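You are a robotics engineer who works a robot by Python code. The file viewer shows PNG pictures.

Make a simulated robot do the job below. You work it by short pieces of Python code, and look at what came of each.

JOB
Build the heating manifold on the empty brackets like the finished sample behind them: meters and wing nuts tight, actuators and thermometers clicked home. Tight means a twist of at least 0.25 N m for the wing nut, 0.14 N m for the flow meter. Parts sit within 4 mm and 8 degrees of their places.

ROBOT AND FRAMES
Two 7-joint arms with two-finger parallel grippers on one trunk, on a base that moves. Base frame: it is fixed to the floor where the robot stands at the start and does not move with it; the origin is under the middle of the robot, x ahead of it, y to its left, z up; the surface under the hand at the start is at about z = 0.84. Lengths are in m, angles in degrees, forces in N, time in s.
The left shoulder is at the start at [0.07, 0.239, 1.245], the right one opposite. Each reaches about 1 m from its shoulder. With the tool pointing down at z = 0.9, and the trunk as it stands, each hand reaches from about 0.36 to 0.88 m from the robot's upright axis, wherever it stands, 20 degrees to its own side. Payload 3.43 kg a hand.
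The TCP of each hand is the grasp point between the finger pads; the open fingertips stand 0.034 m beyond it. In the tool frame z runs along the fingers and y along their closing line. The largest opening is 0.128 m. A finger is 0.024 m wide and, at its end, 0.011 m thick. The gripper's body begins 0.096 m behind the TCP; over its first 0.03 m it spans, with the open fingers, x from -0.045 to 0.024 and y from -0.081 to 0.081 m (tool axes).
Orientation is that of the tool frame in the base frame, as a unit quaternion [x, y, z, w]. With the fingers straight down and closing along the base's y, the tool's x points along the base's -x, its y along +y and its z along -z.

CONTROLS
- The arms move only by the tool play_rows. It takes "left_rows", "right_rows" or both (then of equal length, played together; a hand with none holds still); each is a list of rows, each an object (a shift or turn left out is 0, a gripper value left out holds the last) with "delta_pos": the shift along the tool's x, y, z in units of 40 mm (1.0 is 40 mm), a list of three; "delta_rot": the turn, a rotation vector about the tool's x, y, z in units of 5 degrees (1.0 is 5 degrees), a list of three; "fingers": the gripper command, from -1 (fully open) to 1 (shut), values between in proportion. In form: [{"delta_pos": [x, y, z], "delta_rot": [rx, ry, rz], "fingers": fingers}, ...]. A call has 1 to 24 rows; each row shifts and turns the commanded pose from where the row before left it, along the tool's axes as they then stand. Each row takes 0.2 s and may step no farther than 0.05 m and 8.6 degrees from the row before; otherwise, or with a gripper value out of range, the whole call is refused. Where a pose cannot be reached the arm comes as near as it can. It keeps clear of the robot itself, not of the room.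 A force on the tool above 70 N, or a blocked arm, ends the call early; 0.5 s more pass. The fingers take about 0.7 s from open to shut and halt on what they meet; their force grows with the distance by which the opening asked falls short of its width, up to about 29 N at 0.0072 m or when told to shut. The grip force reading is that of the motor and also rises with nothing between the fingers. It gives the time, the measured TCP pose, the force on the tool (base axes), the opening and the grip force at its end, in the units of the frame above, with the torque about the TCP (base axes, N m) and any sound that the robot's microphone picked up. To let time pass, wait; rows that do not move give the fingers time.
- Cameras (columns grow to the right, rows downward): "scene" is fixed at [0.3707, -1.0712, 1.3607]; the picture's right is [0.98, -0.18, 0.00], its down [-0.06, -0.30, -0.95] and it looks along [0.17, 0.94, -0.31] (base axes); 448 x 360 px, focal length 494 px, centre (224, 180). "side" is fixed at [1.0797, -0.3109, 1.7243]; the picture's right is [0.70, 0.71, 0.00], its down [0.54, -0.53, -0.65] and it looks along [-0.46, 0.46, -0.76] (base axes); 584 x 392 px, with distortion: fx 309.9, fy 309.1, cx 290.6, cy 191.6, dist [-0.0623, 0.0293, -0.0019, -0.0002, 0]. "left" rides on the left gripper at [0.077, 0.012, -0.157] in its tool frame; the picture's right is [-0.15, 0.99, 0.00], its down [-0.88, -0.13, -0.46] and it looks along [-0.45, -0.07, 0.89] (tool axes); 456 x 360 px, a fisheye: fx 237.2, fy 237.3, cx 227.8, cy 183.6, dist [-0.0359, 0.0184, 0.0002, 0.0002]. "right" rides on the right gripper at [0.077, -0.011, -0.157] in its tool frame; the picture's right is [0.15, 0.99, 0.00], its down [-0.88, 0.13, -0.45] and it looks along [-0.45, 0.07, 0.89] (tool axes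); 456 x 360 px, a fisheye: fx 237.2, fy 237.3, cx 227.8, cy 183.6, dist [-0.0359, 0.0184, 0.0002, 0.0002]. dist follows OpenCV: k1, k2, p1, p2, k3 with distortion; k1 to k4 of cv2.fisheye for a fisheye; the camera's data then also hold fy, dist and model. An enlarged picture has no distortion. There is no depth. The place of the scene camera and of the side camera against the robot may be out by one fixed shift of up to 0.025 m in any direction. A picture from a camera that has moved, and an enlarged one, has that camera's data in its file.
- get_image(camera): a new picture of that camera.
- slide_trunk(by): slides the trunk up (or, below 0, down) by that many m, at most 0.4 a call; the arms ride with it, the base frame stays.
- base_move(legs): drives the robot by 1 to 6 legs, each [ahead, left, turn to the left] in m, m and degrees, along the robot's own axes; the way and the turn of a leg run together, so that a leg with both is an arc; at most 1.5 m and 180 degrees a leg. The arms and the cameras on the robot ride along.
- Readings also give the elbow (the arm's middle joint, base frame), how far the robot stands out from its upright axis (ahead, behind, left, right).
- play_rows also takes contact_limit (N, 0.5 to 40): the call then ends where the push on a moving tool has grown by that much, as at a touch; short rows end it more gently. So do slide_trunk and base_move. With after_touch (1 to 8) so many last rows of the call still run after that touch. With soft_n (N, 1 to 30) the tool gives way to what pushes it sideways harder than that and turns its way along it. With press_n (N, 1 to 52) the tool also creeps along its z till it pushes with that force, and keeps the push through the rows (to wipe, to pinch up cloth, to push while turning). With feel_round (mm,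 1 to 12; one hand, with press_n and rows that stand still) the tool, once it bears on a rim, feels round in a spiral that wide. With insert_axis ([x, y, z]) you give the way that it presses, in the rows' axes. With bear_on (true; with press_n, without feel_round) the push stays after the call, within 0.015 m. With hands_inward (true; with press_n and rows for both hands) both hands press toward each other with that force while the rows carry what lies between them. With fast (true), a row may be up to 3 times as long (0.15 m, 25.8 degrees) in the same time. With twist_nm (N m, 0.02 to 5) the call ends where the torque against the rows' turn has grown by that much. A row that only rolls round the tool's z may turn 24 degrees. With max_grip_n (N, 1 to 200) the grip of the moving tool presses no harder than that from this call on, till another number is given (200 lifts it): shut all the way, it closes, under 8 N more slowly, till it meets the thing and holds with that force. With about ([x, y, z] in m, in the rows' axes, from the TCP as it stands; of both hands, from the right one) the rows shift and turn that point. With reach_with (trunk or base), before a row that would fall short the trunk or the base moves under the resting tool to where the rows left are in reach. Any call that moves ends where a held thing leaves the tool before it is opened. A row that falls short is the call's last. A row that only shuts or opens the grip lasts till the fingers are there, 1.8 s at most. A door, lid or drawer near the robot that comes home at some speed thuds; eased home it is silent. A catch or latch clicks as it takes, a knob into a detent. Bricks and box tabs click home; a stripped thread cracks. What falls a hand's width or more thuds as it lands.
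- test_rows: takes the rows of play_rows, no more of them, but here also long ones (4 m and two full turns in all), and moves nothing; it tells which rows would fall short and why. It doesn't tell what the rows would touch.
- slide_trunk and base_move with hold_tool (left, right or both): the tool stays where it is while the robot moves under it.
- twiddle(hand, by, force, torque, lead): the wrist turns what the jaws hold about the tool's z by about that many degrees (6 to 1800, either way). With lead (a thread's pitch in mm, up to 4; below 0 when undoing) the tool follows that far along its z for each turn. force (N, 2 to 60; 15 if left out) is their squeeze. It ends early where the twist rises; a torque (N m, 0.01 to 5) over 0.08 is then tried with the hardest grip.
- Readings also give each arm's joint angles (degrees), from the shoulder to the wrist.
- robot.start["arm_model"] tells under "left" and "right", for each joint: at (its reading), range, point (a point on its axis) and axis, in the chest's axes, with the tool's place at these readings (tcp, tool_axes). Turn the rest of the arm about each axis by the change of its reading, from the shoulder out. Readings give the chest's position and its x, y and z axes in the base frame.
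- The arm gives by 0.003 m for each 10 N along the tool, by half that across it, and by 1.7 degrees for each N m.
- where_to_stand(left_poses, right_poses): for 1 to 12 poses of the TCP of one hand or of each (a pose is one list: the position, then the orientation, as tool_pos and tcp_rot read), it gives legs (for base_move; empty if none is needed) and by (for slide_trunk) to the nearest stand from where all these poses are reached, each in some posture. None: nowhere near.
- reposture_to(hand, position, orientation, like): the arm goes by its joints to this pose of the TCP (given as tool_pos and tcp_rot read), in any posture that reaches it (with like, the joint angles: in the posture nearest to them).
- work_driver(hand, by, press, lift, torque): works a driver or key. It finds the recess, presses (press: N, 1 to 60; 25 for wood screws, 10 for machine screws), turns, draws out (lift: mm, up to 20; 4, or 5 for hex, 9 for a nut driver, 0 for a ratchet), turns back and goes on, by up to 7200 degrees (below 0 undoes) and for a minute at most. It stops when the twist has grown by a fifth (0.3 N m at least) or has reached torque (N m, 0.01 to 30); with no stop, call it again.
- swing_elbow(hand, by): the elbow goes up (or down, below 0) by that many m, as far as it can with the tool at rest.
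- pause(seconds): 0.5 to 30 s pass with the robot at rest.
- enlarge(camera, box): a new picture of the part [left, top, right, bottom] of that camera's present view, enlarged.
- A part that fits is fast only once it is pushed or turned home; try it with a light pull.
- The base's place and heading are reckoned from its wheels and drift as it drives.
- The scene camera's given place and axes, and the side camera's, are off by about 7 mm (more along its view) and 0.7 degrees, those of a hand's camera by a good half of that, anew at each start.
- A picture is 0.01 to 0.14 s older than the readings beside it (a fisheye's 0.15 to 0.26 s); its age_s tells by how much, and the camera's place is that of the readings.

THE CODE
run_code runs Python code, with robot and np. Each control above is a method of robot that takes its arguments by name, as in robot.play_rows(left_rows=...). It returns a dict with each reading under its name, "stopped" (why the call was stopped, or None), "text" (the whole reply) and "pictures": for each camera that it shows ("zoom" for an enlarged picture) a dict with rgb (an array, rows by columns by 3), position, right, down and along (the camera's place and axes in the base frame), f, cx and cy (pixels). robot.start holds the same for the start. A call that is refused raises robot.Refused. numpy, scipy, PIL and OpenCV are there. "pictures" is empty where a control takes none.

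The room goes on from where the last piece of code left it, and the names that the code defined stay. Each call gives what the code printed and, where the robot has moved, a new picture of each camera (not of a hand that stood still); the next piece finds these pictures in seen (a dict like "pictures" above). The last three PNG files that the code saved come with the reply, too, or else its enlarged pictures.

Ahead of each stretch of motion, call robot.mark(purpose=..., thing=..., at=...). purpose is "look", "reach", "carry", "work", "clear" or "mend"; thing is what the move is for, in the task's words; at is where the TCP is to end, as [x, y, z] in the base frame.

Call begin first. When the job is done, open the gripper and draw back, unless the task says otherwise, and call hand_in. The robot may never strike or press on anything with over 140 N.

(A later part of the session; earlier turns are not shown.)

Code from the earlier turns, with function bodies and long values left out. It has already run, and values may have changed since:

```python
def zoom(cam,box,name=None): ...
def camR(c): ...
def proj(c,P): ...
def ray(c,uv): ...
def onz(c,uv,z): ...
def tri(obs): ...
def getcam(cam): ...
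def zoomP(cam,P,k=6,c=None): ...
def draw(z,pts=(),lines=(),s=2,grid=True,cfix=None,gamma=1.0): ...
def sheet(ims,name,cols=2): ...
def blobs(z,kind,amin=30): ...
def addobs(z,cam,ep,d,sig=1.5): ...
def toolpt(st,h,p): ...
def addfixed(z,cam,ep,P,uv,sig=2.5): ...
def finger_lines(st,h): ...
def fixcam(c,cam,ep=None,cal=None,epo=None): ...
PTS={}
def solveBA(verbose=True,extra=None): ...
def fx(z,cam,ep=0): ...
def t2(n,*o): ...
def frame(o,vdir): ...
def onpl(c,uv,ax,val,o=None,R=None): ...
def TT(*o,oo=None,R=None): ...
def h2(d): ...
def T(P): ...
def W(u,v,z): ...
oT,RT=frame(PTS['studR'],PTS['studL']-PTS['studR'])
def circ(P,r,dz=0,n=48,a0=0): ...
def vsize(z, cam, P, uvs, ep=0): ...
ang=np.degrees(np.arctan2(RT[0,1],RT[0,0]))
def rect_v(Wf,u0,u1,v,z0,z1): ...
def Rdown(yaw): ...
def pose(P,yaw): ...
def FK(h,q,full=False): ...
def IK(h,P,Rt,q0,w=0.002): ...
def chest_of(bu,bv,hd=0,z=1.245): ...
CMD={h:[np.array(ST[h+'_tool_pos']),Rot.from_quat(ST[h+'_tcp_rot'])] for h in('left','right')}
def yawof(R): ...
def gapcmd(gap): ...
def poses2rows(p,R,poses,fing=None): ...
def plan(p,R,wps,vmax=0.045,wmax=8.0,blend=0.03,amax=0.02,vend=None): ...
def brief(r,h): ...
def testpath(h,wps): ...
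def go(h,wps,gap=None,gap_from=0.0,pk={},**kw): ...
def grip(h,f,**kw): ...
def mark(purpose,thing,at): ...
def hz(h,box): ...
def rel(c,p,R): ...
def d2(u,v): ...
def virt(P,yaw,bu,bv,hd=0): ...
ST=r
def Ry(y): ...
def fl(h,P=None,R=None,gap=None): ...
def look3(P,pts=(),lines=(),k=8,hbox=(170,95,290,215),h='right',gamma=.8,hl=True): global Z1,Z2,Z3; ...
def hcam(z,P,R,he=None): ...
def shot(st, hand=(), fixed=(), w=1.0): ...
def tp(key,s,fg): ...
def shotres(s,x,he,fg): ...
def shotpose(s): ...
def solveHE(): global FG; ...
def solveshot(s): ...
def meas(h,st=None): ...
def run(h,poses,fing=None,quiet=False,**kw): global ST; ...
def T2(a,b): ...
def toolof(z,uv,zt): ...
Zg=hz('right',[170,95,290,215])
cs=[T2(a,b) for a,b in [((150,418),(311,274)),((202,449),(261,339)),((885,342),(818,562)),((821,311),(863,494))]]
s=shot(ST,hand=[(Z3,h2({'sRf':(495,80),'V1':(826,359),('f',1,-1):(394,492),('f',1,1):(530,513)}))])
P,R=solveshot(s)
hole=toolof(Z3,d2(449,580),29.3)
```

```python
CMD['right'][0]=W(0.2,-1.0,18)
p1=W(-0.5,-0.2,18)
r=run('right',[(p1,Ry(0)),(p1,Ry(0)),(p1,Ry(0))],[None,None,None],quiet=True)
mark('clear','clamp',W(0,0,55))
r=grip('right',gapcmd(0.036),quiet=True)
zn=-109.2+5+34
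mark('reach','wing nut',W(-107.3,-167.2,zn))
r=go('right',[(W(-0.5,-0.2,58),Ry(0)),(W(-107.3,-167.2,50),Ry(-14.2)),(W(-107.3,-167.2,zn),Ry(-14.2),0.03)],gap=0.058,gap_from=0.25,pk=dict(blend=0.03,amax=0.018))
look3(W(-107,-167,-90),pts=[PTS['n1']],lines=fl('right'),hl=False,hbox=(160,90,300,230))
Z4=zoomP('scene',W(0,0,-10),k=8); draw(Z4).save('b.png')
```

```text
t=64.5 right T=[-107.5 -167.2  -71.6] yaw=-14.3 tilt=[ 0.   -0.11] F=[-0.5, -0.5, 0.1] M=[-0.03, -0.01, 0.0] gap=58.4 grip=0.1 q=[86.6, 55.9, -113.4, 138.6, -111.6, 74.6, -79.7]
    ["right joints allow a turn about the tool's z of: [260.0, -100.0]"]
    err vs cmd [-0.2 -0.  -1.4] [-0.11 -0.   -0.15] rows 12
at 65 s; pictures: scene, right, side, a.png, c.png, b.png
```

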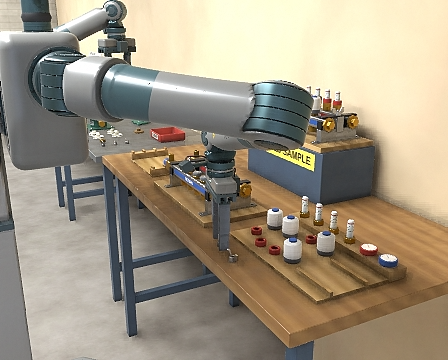

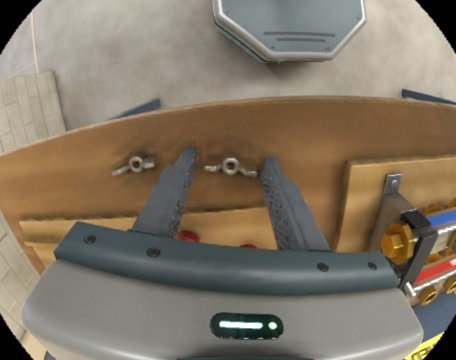

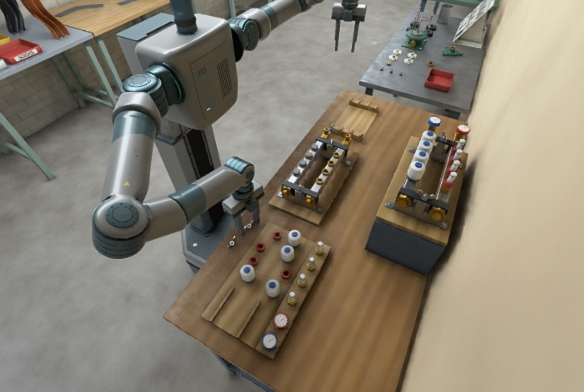

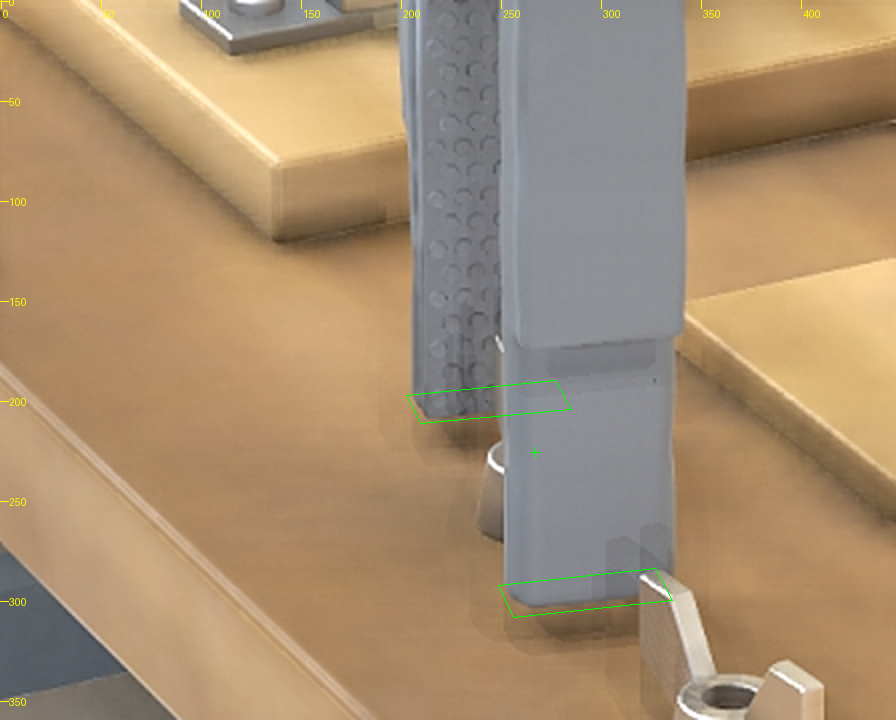

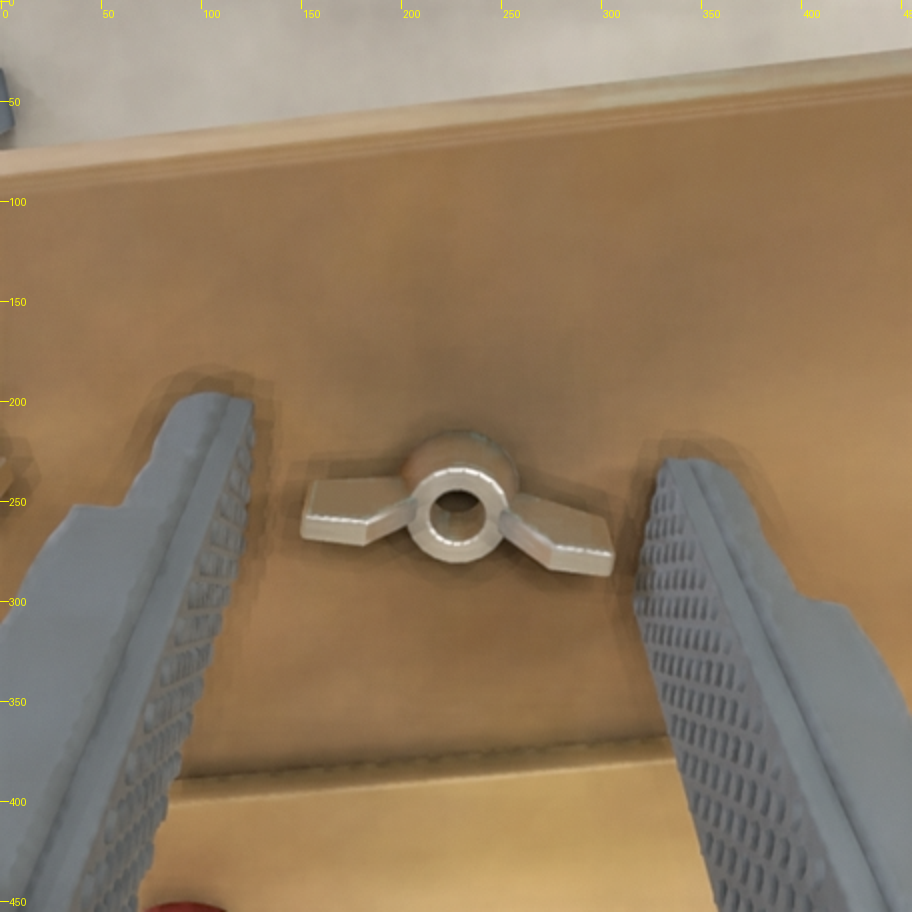

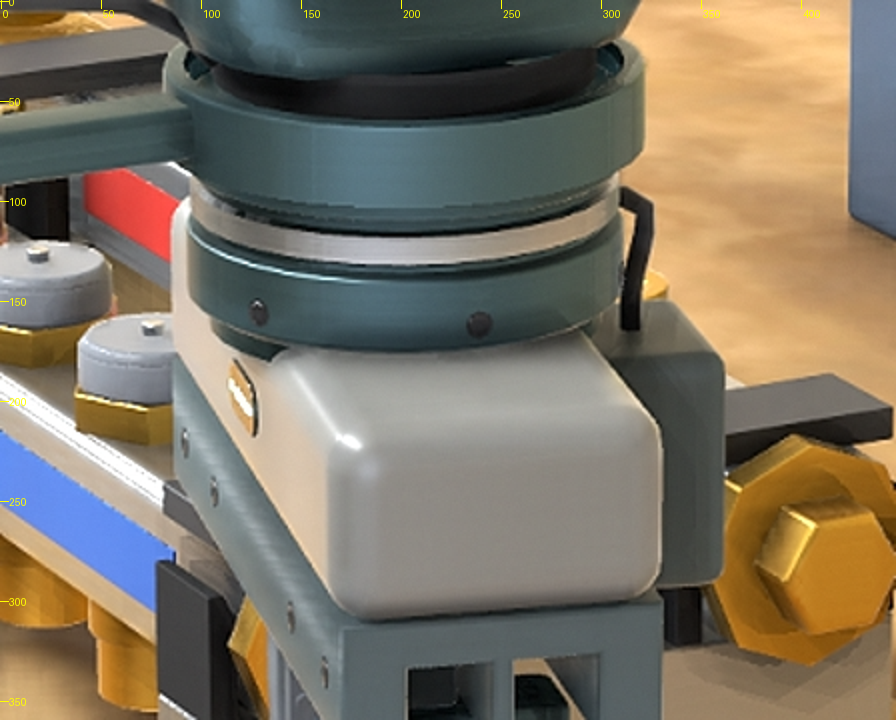

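```python
print('hub',toolof(Z3,d2(458,515),27.5),'wings',toolof(Z3,d2(303,528),17.5),toolof(Z3,d2(612,564),17.5))
print('fingers',toolof(Z3,d2(252,403),34),toolof(Z3,d2(666,461),34))
Z5=zoomP('side',W(0,0,-10),k=8); draw(Z5,gamma=.8).save('a.png'); draw(Z2,lines=fl('right'),cfix=lambda z:fx(z,'side')).save('b.png')
```

```text
hub [ 1.3078  1.1254 27.5   ] wings [  0.6063 -20.1758  17.5   ] [ 1.2339 22.4561 17.5   ]
fingers [ 11.5472 -29.9741  34.    ] [11.2639 30.2666 34.    ]
at 65 s; pictures: a.png, b.png
```

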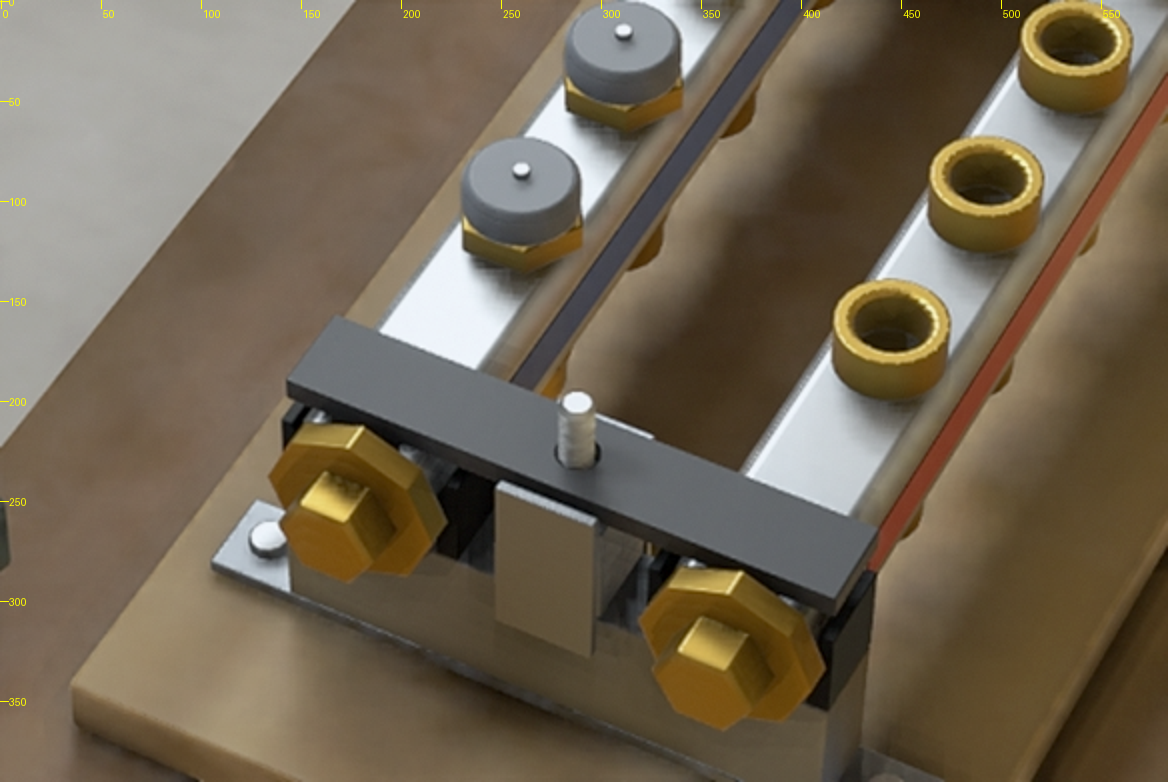

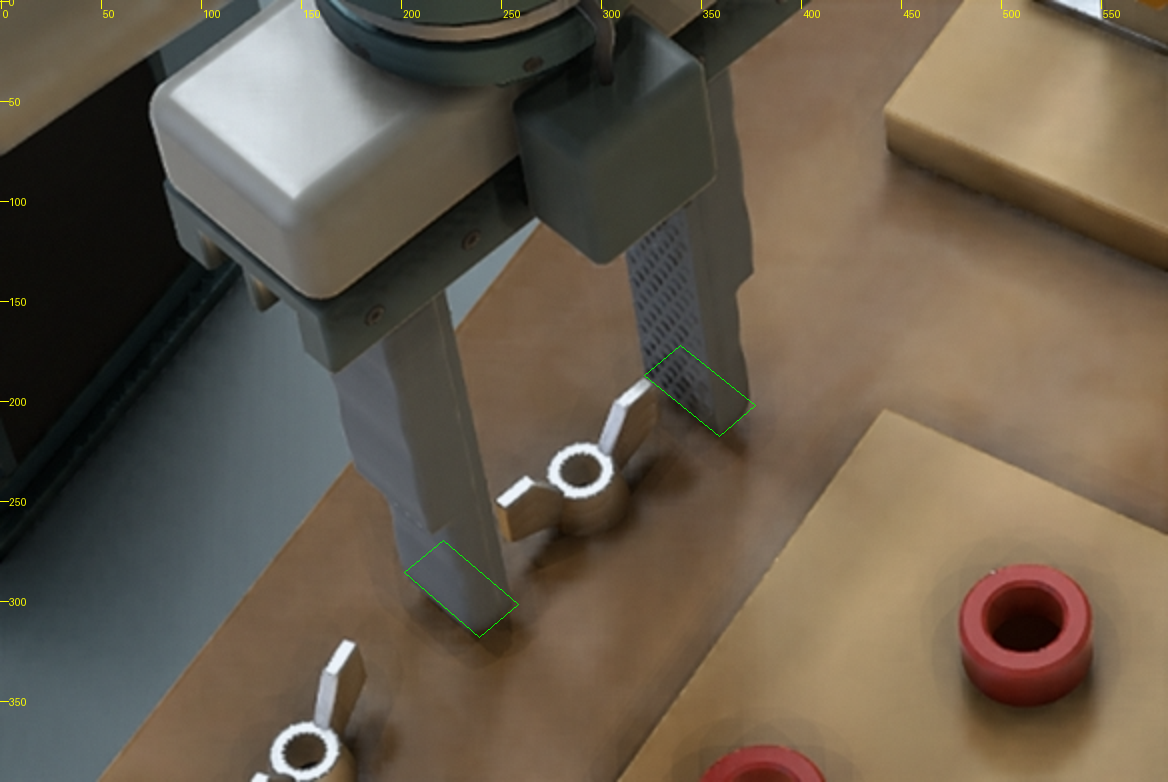

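```python
P,R=CMD['right']; P1=P+R.apply([0.0011,0.001,0])
r=run('right',[(P1,R),(P1,R),(P1,R)],[None,None,1.0])
Z3=hz('right',[160,90,300,230]); draw(Z3,gamma=.8).save('a.png')
```

```text
t=66.1 right T=[-107.7 -164.7  -71.1] yaw=-14.3 tilt=[-0.11 -0.23] F=[-0.8, 0.0, 1.8] M=[0.04, 0.0, 0.01] gap=43.0 grip=28.6 q=[86.5, 55.6, -113.3, 138.6, -111.5, 74.8, -79.3]
    ["right joints allow a turn about the tool's z of: [260.0, -100.0]"]
    err vs cmd [ 0.4  1.3 -0.9] [-0.23  0.11 -0.15] rows 3
at 66 s; pictures: scene, right, side, a.png
```

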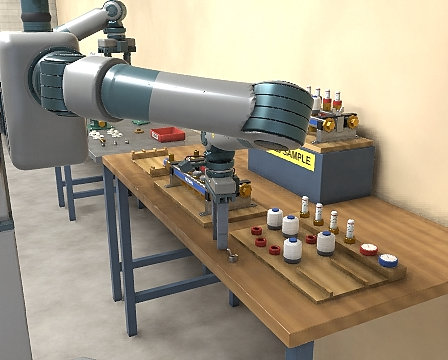

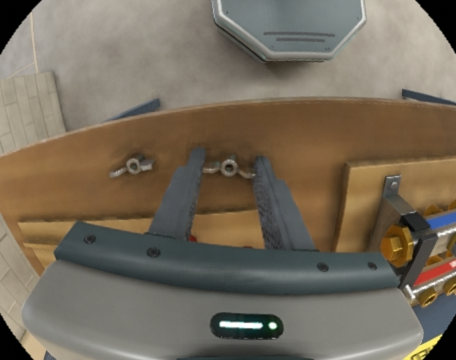

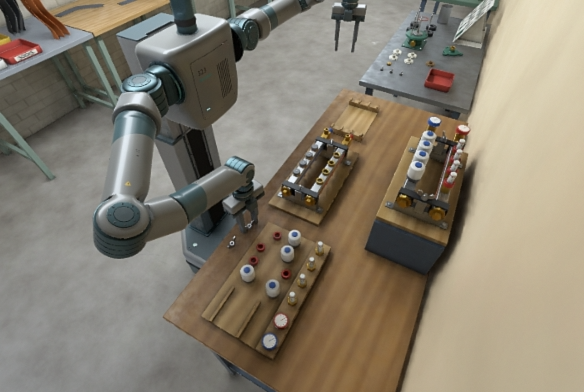

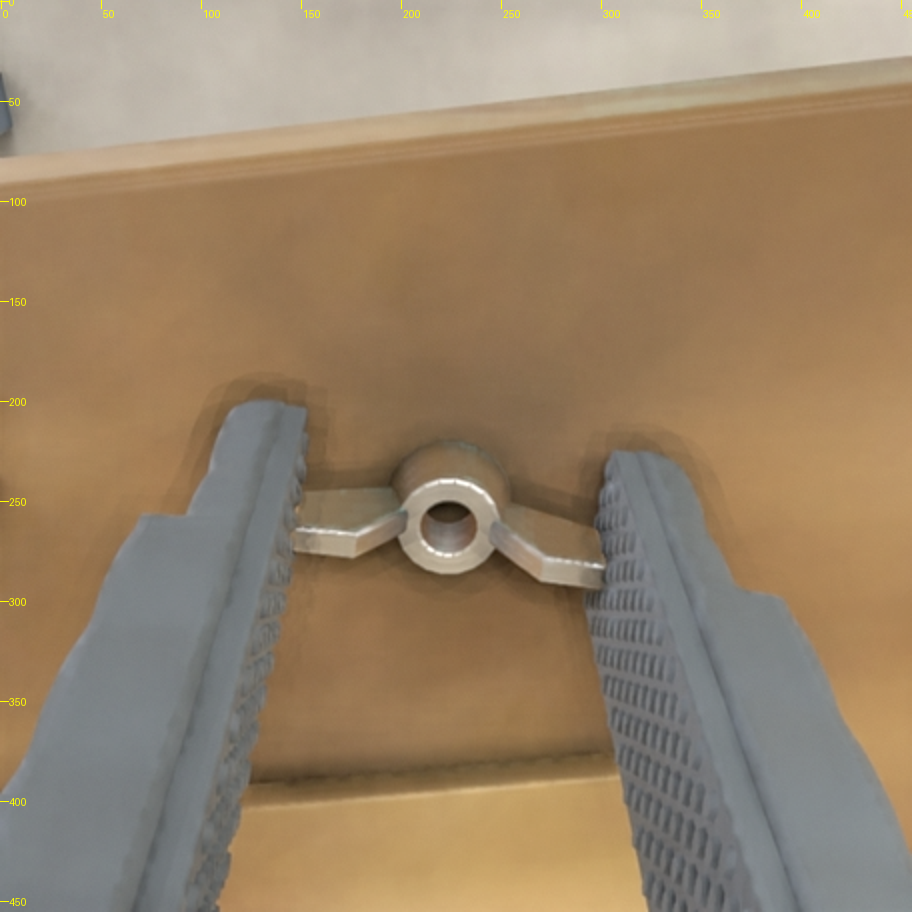

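```python
print('hub',toolof(Z3,d2(448,526),27.5))
mark('carry','wing nut',W(0,0,39))
P0=T(CMD['right'][0])
r=go('right',[(W(P0[0],P0[1],40),Ry(-14.2),0.035),(W(0,0,70),Ry(60)),(W(0,0,44),Ry(60),0.02)],pk=dict(blend=0.03,amax=0.018))
look3(W(0,0,5),pts=[PTS['studR']],lines=fl('right'),hl=False,hbox=(150,70,310,230))
```

```text
hub [-0.5856 -0.0453 27.5   ]
t=70.1 right T=[-0.4  1.7 42.4] yaw=60.1 tilt=[-0.07  0.09] F=[0.4, -0.6, 0.2] M=[0.01, -0.02, 0.03] gap=43.0 grip=29.0 q=[97.3, 29.7, -102.2, 119.8, -88.9, 79.2, -150.7]
    ["right joints allow a turn about the tool's z of: [320.0, -20.0]"]
    err vs cmd [-0.4  1.7 -1.6] [0.09 0.07 0.12] rows 16
at 70 s; pictures: scene, right, side, a.png, b.png, c.png
```

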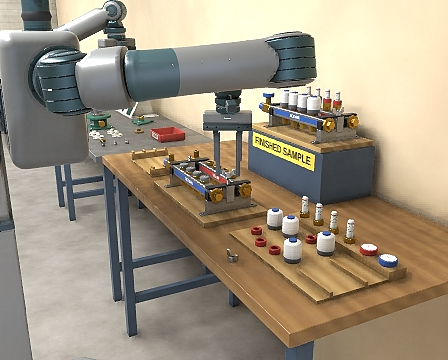

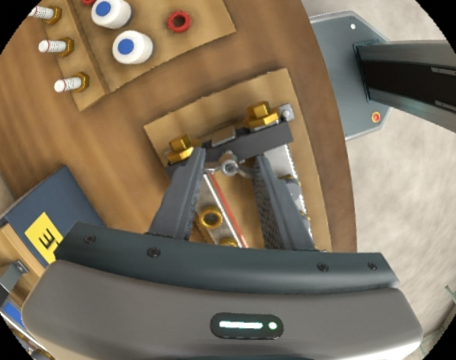

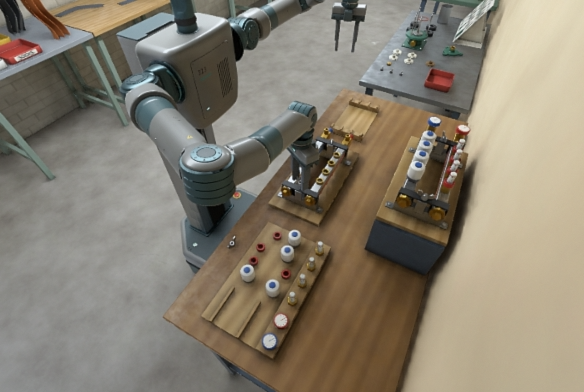

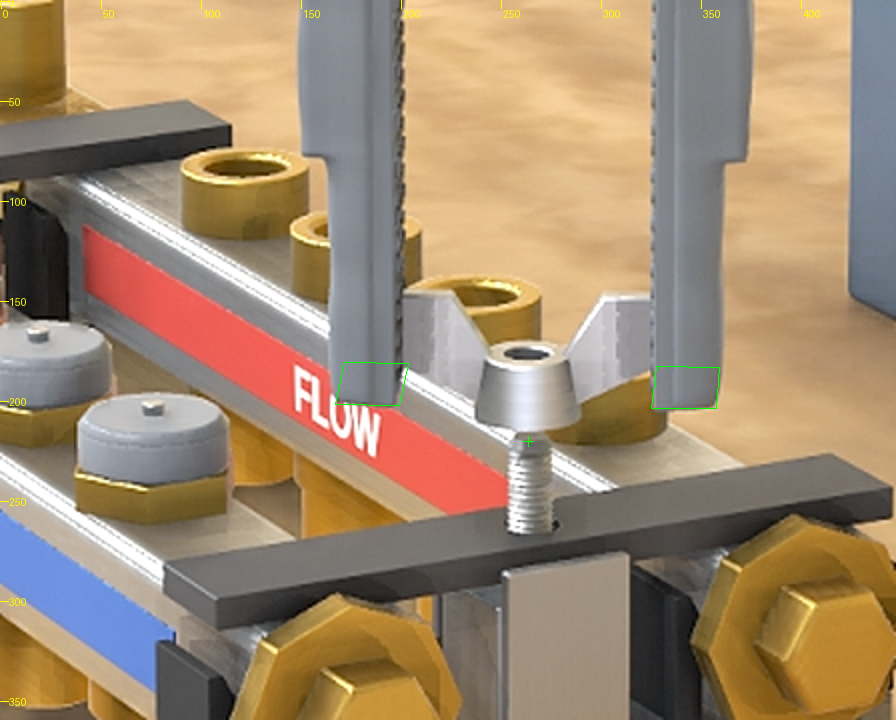

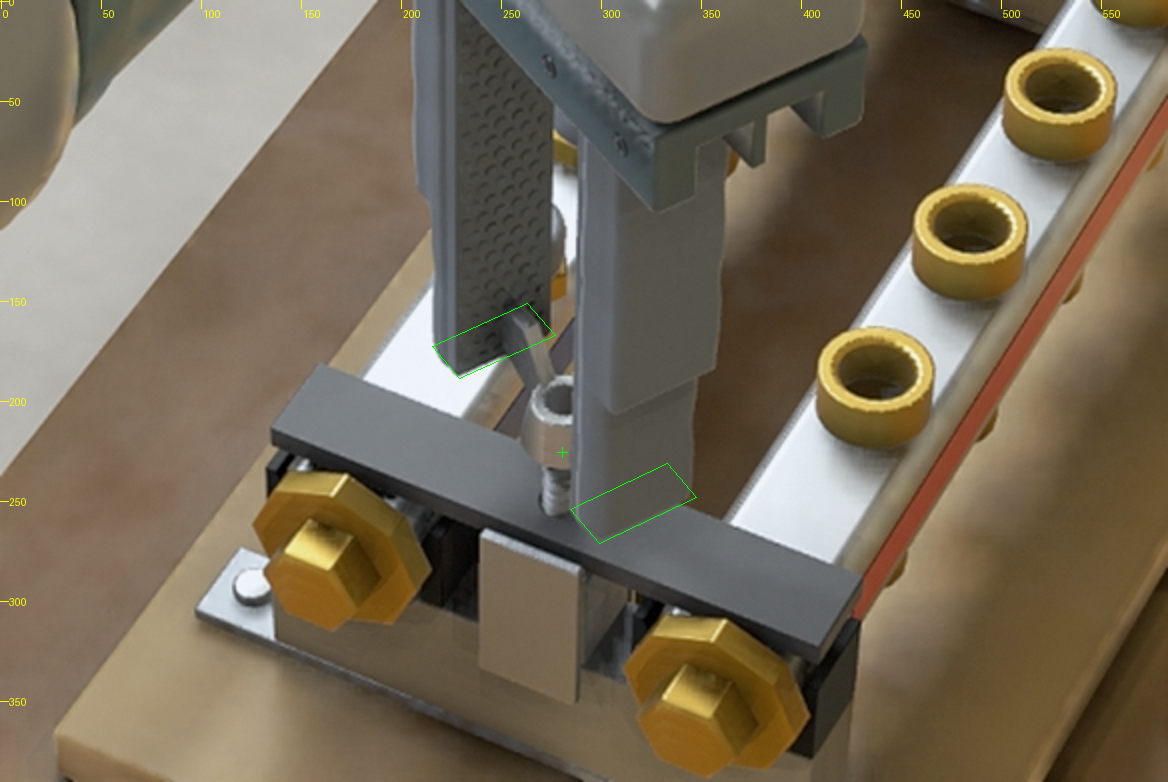

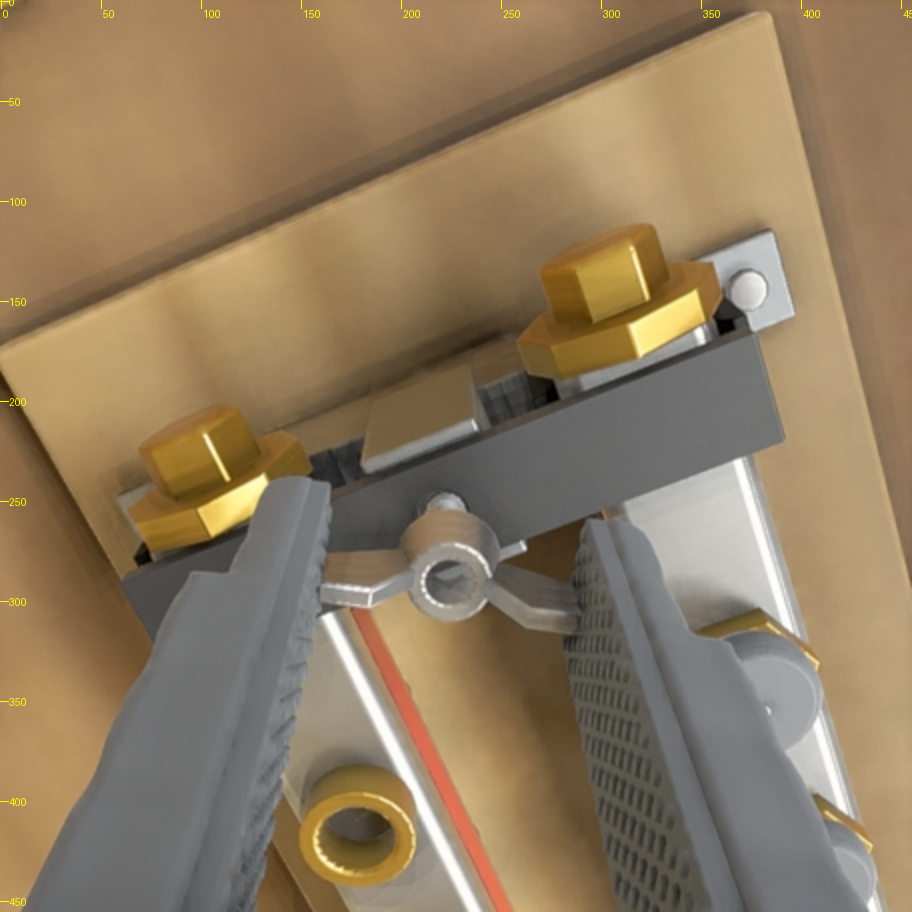

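```python
print('hub',T2((526,353),(559,399)))
s=shot(ST,hand=[(Z3,h2({'sRf':(749,289),'F1':(353,838),('f',1,-1):(330,485),('f',1,1):(588,520)}))],fixed=[(Z2,'side',h2({('f',1,1):(458,375)}))]); P,R=solveshot(s)
hub=toolof(Z3,d2(449,582),27.5); print(hub,T(P+R.apply(hub/1000)))
```

```text
hub (array([-0.8, -0.2, 16.2]), [0.2, 0.2])
true TCP [-0.5  1.4 42.7] yaw 60.05 tilt(u,v) [0.05 0.17] true-cmd [-0.5  1.4 -1.3] true-read [-0.1 -0.4  0.2] max res 1.2
[-0.5783  0.0391 27.5   ] [-0.2088  1.9592 15.152 ]
at 70 s; pictures: none, as the robot has not moved
```

```python
CMD['right'][0]=W(-0.6,0.4,43.7)
r=go('right',[(W(0,0,42),Ry(60)),(W(0,0,30),Ry(60))],pk=dict(vmax=0.002,blend=0.001,amax=0.01),contact_limit=3)
look3(W(0,0,5),pts=[PTS['studR']],lines=fl('right'),hl=False,hbox=(150,70,310,230))
```

```text
t=72.0 right T=[ 1.2  0.  29.1] yaw=60.2 tilt=[-0.16  0.02] F=[-2.9, -1.6, 0.7] M=[-0.03, 0.03, 0.05] gap=43.0 grip=29.3 q=[96.0, 29.6, -102.8, 119.5, -90.4, 78.7, -150.9]
    ["right joints allow a turn about the tool's z of: [320.0, -20.0]"]
    err vs cmd [ 1.2  0.  -0.9] [0.02 0.16 0.19] rows 7
at 72 s; pictures: scene, right, side, a.png, b.png, c.png
```

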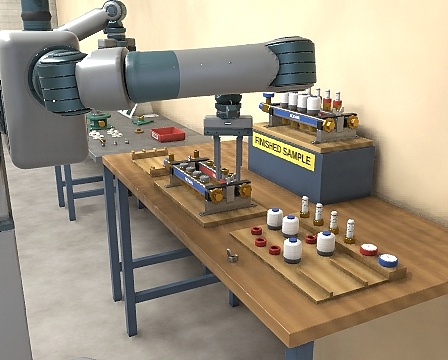

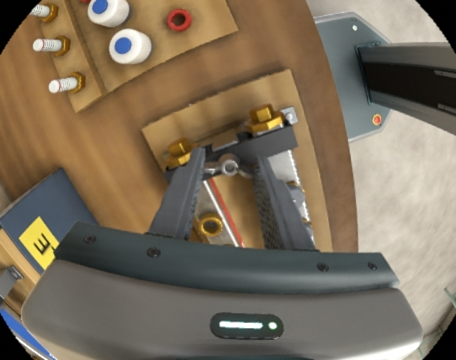

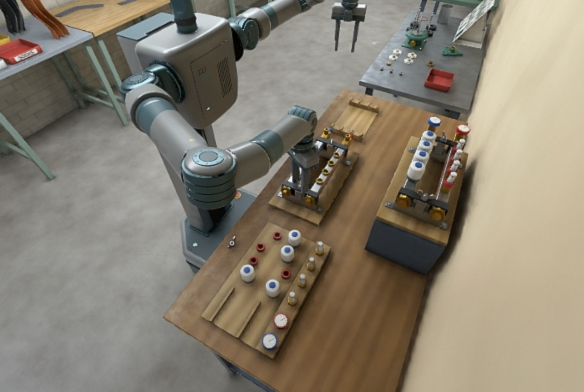

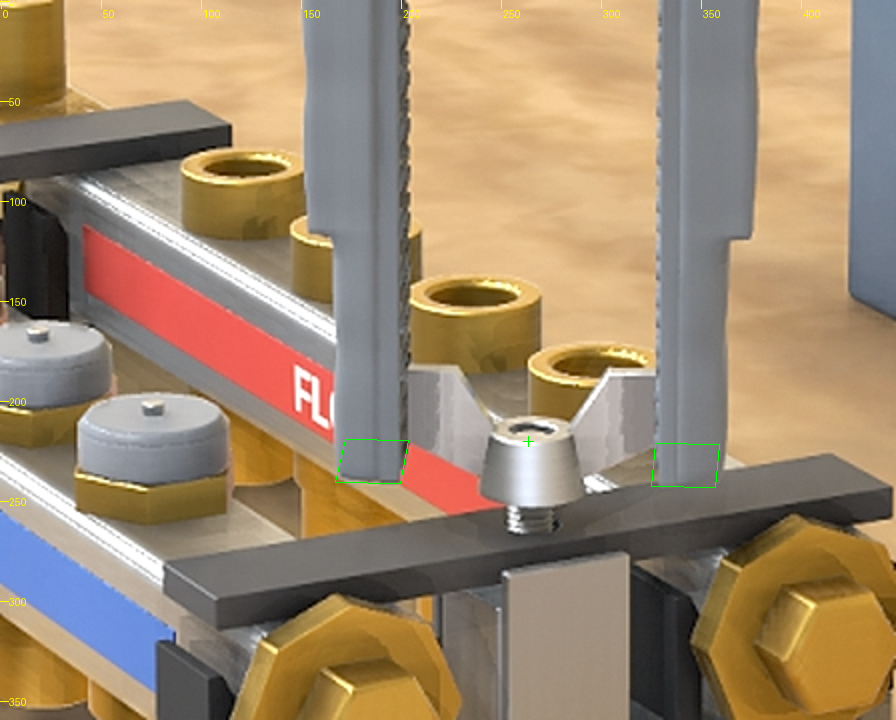

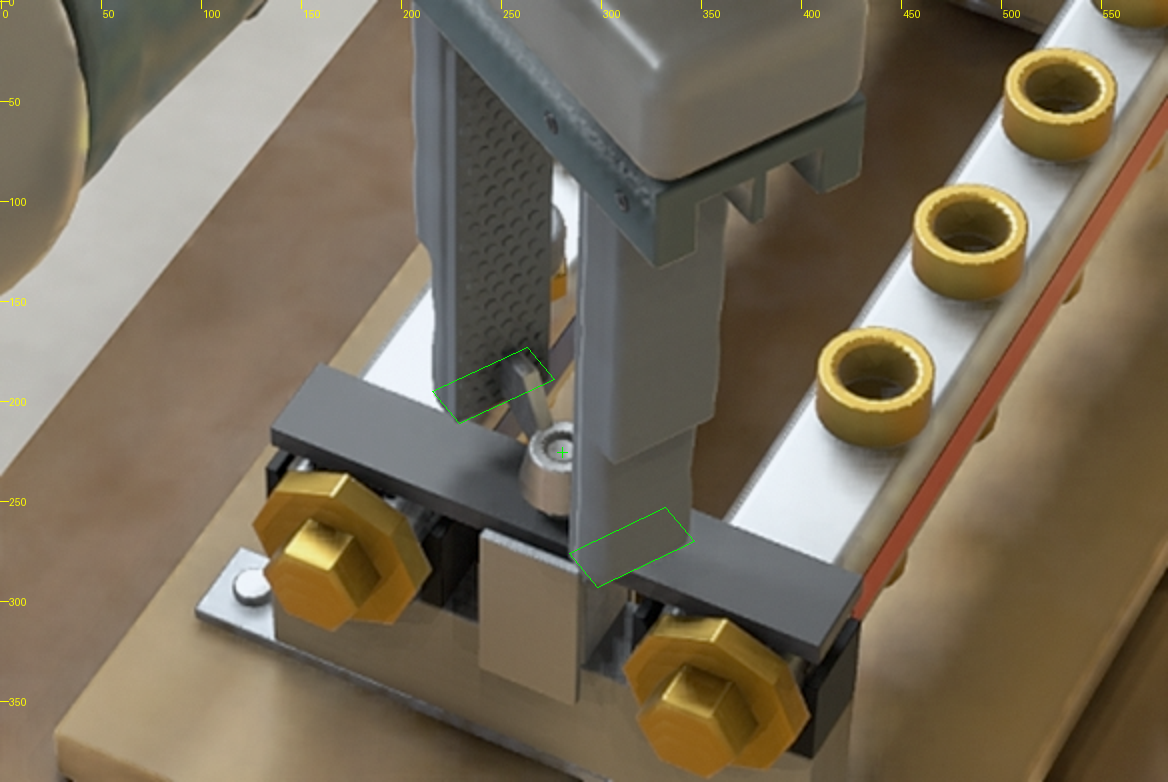

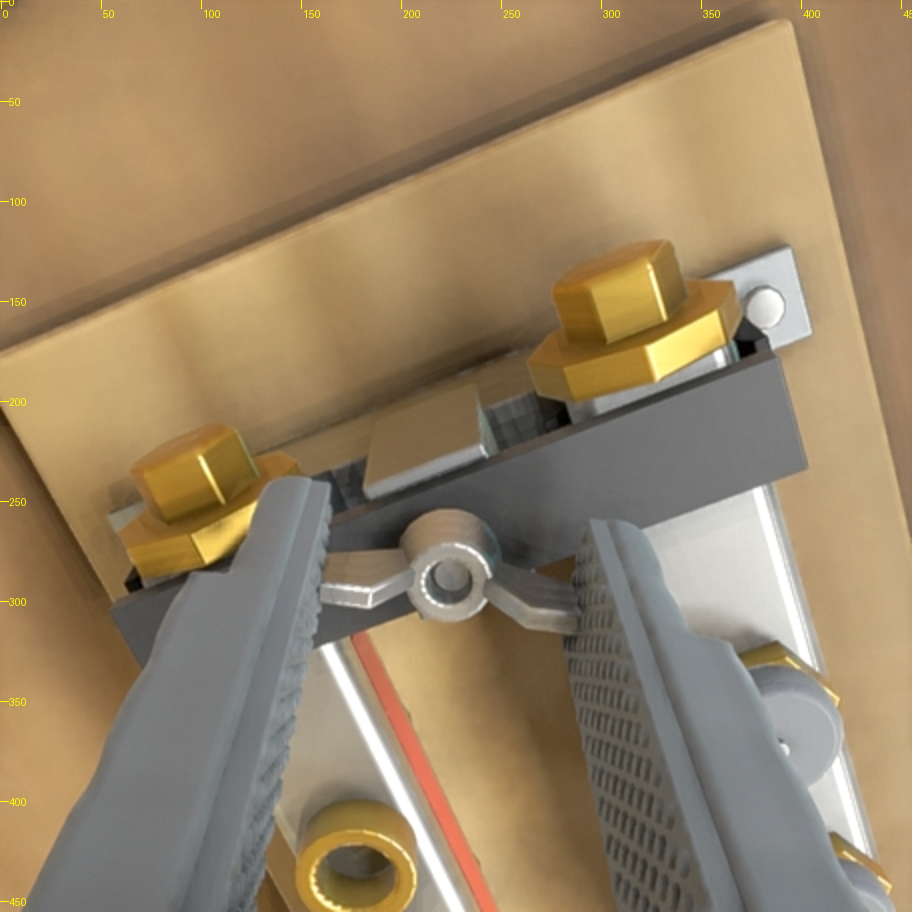

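```python
r=go('right',[(W(-0.5,-0.1,29),Ry(60)),(W(-0.5,-0.1,21),Ry(60))],pk=dict(vmax=0.0012,blend=0.0004,amax=0.01),contact_limit=3)
look3(W(0,0,5),pts=[PTS['studR']],lines=fl('right'),hl=False,hbox=(150,70,310,230))
```

```text
t=73.2 right T=[-0.2  0.4 28.6] yaw=60.2 tilt=[-0.16  0.02] F=[-2.3, -1.5, -2.0] M=[-0.05, 0.05, -0.03] gap=43.0 grip=28.6 q=[95.9, 29.6, -102.9, 119.6, -90.5, 78.7, -150.8] STOP: stopped in row 4 (right hand): the force on the tool changed by as much as was asked; the commanded pose now lies on the row's line, as far along as the tool got
    ["right joints allow a turn about the tool's z of: [320.0, -20.0]", "stopped in row 4 (right hand): the force on the tool changed by as much as was asked; the commanded pose now lies on the row's line, as far along as the tool got"]
    err vs cmd [0.3 0.5 0. ] [0.02 0.16 0.19] rows 8
at 73 s; pictures: scene, side, a.png, b.png, c.png
```

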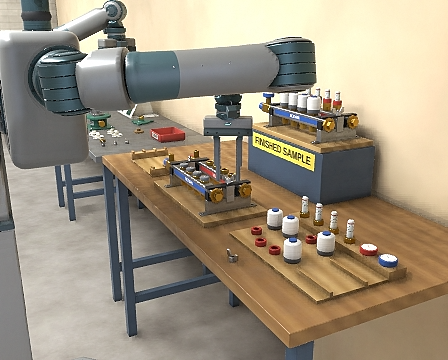

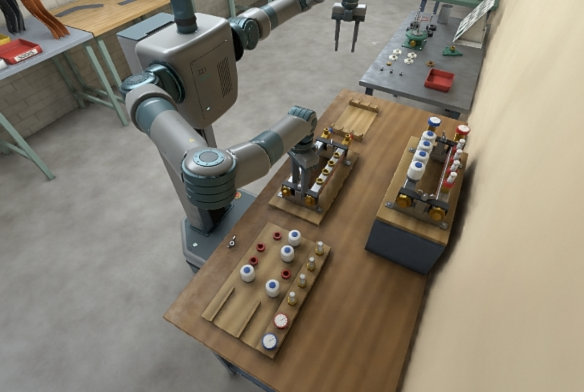

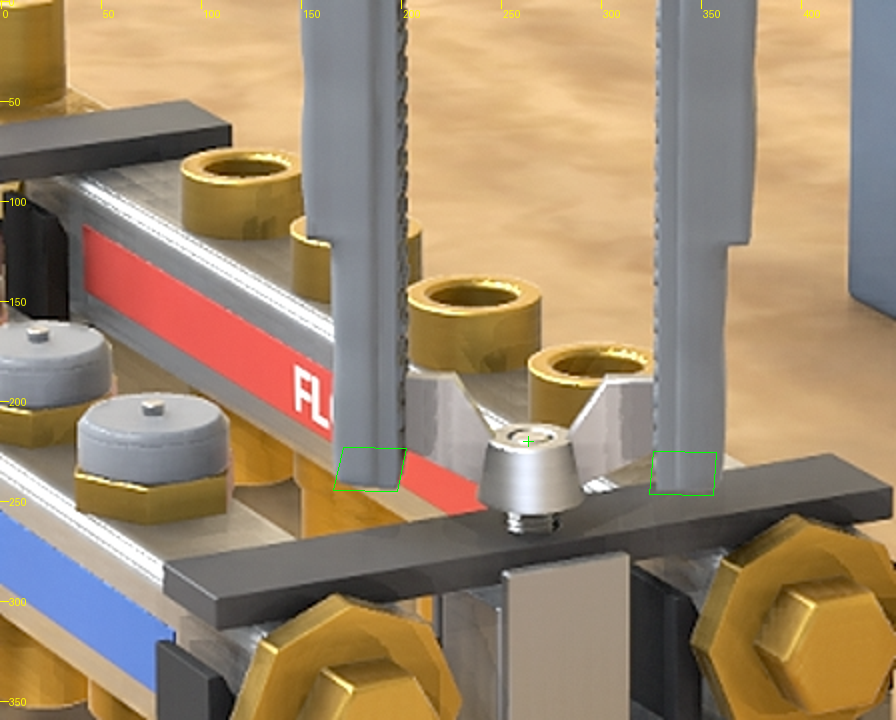

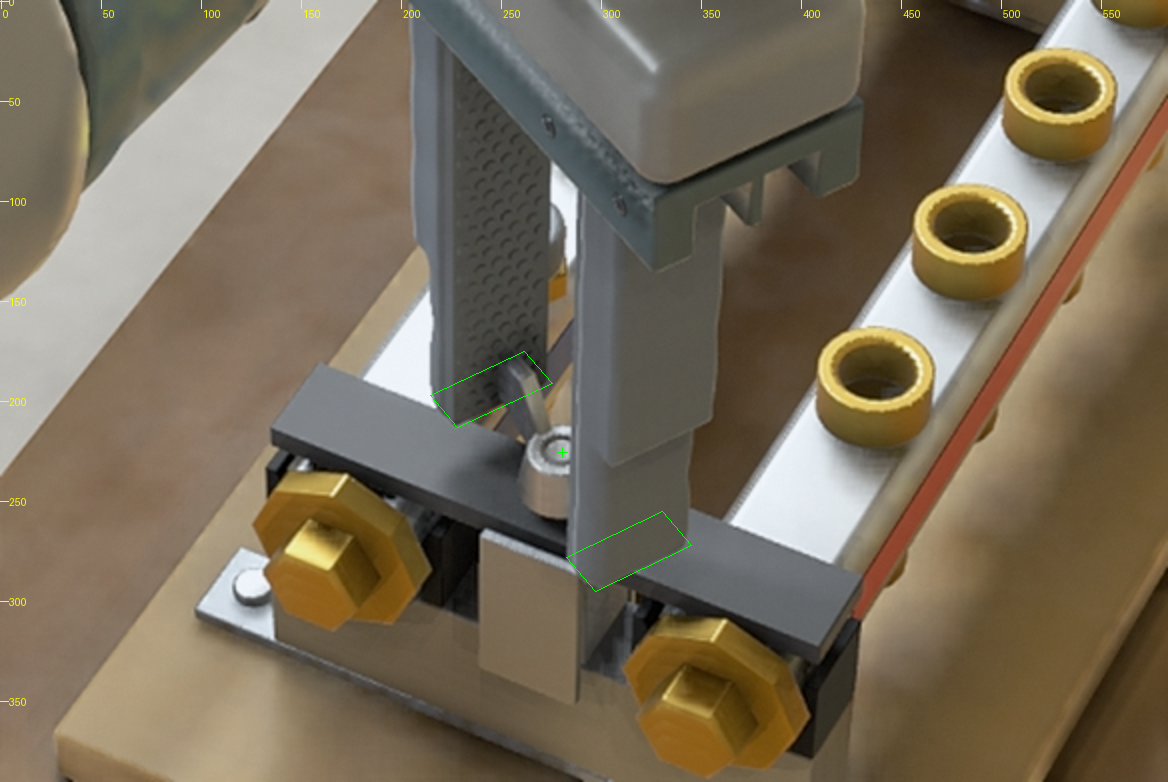

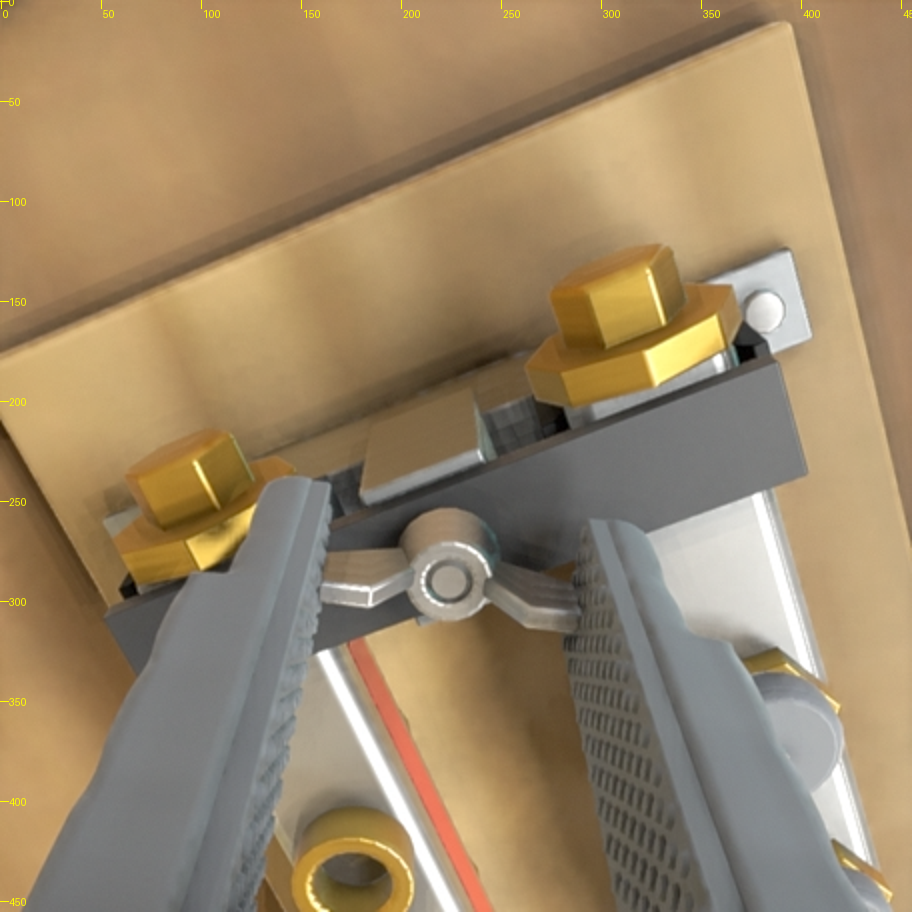

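```python
YAW=[60.0]
def rollposes(P,y0,y1,step=24.0,ease=True):
    tot=y1-y0; 
    if ease and abs(tot)>2*step:
        n=int(np.ceil(abs(tot)/step-1e-9))+1; w=np.ones(n); w[0]=w[-1]=0.5
    else:
        n=max(1,int(np.ceil(abs(tot)/step-1e-9))); w=np.ones(n)
    ys=y0+tot*np.cumsum(w)/w.sum()
    return [(P.copy(),Ry(y)) for y in ys]
def syncyaw(r,y0,y1):
    if r['stopped']:
        ym=yawof(meas('right')[1])-ang; mid=(y0+y1)/2; YAW[0]=ym+360*round((mid-ym)/360); CMD['right'][1]=Ry(YAW[0])
    else: YAW[0]=y1
def turn(y1,step=23.9,twist=0.15,dP=(0,0,0),shut=False,ease=True,quiet=False):
    P=CMD['right'][0]+RT.T@np.array(dP)/1000; y0=YAW[0]
    poses=[]; f=[]
    if shut: poses.append(tuple(CMD['right'])); f.append(1.0)
    if np.any(dP): poses.append((P,Ry(y0))); f.append(None)
    rp=rollposes(P,y0,y1,step,ease); poses+=rp; f+=[None]*len(rp)
    r=run('right',poses,f,quiet=True,twist_nm=twist); CMD['right'][0]=P; syncyaw(r,y0,y1)
    if not quiet: short(r)
    return r
def short(r):
    p,R=meas('right',r); ex=[l for l in r['text'].split('\n') if l.strip() and not l.startswith(('clock','left_','right_','trunk travel','robot x','stands out','chest','right joints'))]
    print(f"t={r['clock']:.1f} T={T(p).round(1)} cmd={T(CMD['right'][0]).round(1)} yaw={YAW[0]:.1f} Fuvz={(RT@np.array(r['right_ft_force'])).round(1)} M={r['right_ft_torque']} gap={r['right_finger_gap']*1000:.1f} grip={r['right_gripper_force']} j7={r['right_joint angles'][6]}",ex if ex else '')
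mark('work','wing nut',W(0,0,24))
r=turn(-230,dP=(-0.3,0,-1.2))
look3(W(0,0,5),pts=[PTS['studR']],hl=False,hbox=(150,70,310,230))
```

```text
t=76.7 T=[ 1.1  0.6 27.4] cmd=[-0.8 -0.1 27.4] yaw=-230.0 Fuvz=[ 3.9 -1.   1.5] M=[-0.24, 0.08, 0.04] gap=43.0 grip=28.6 j7=139.4
at 77 s; pictures: scene, right, side, a.png, b.png, c.png
```

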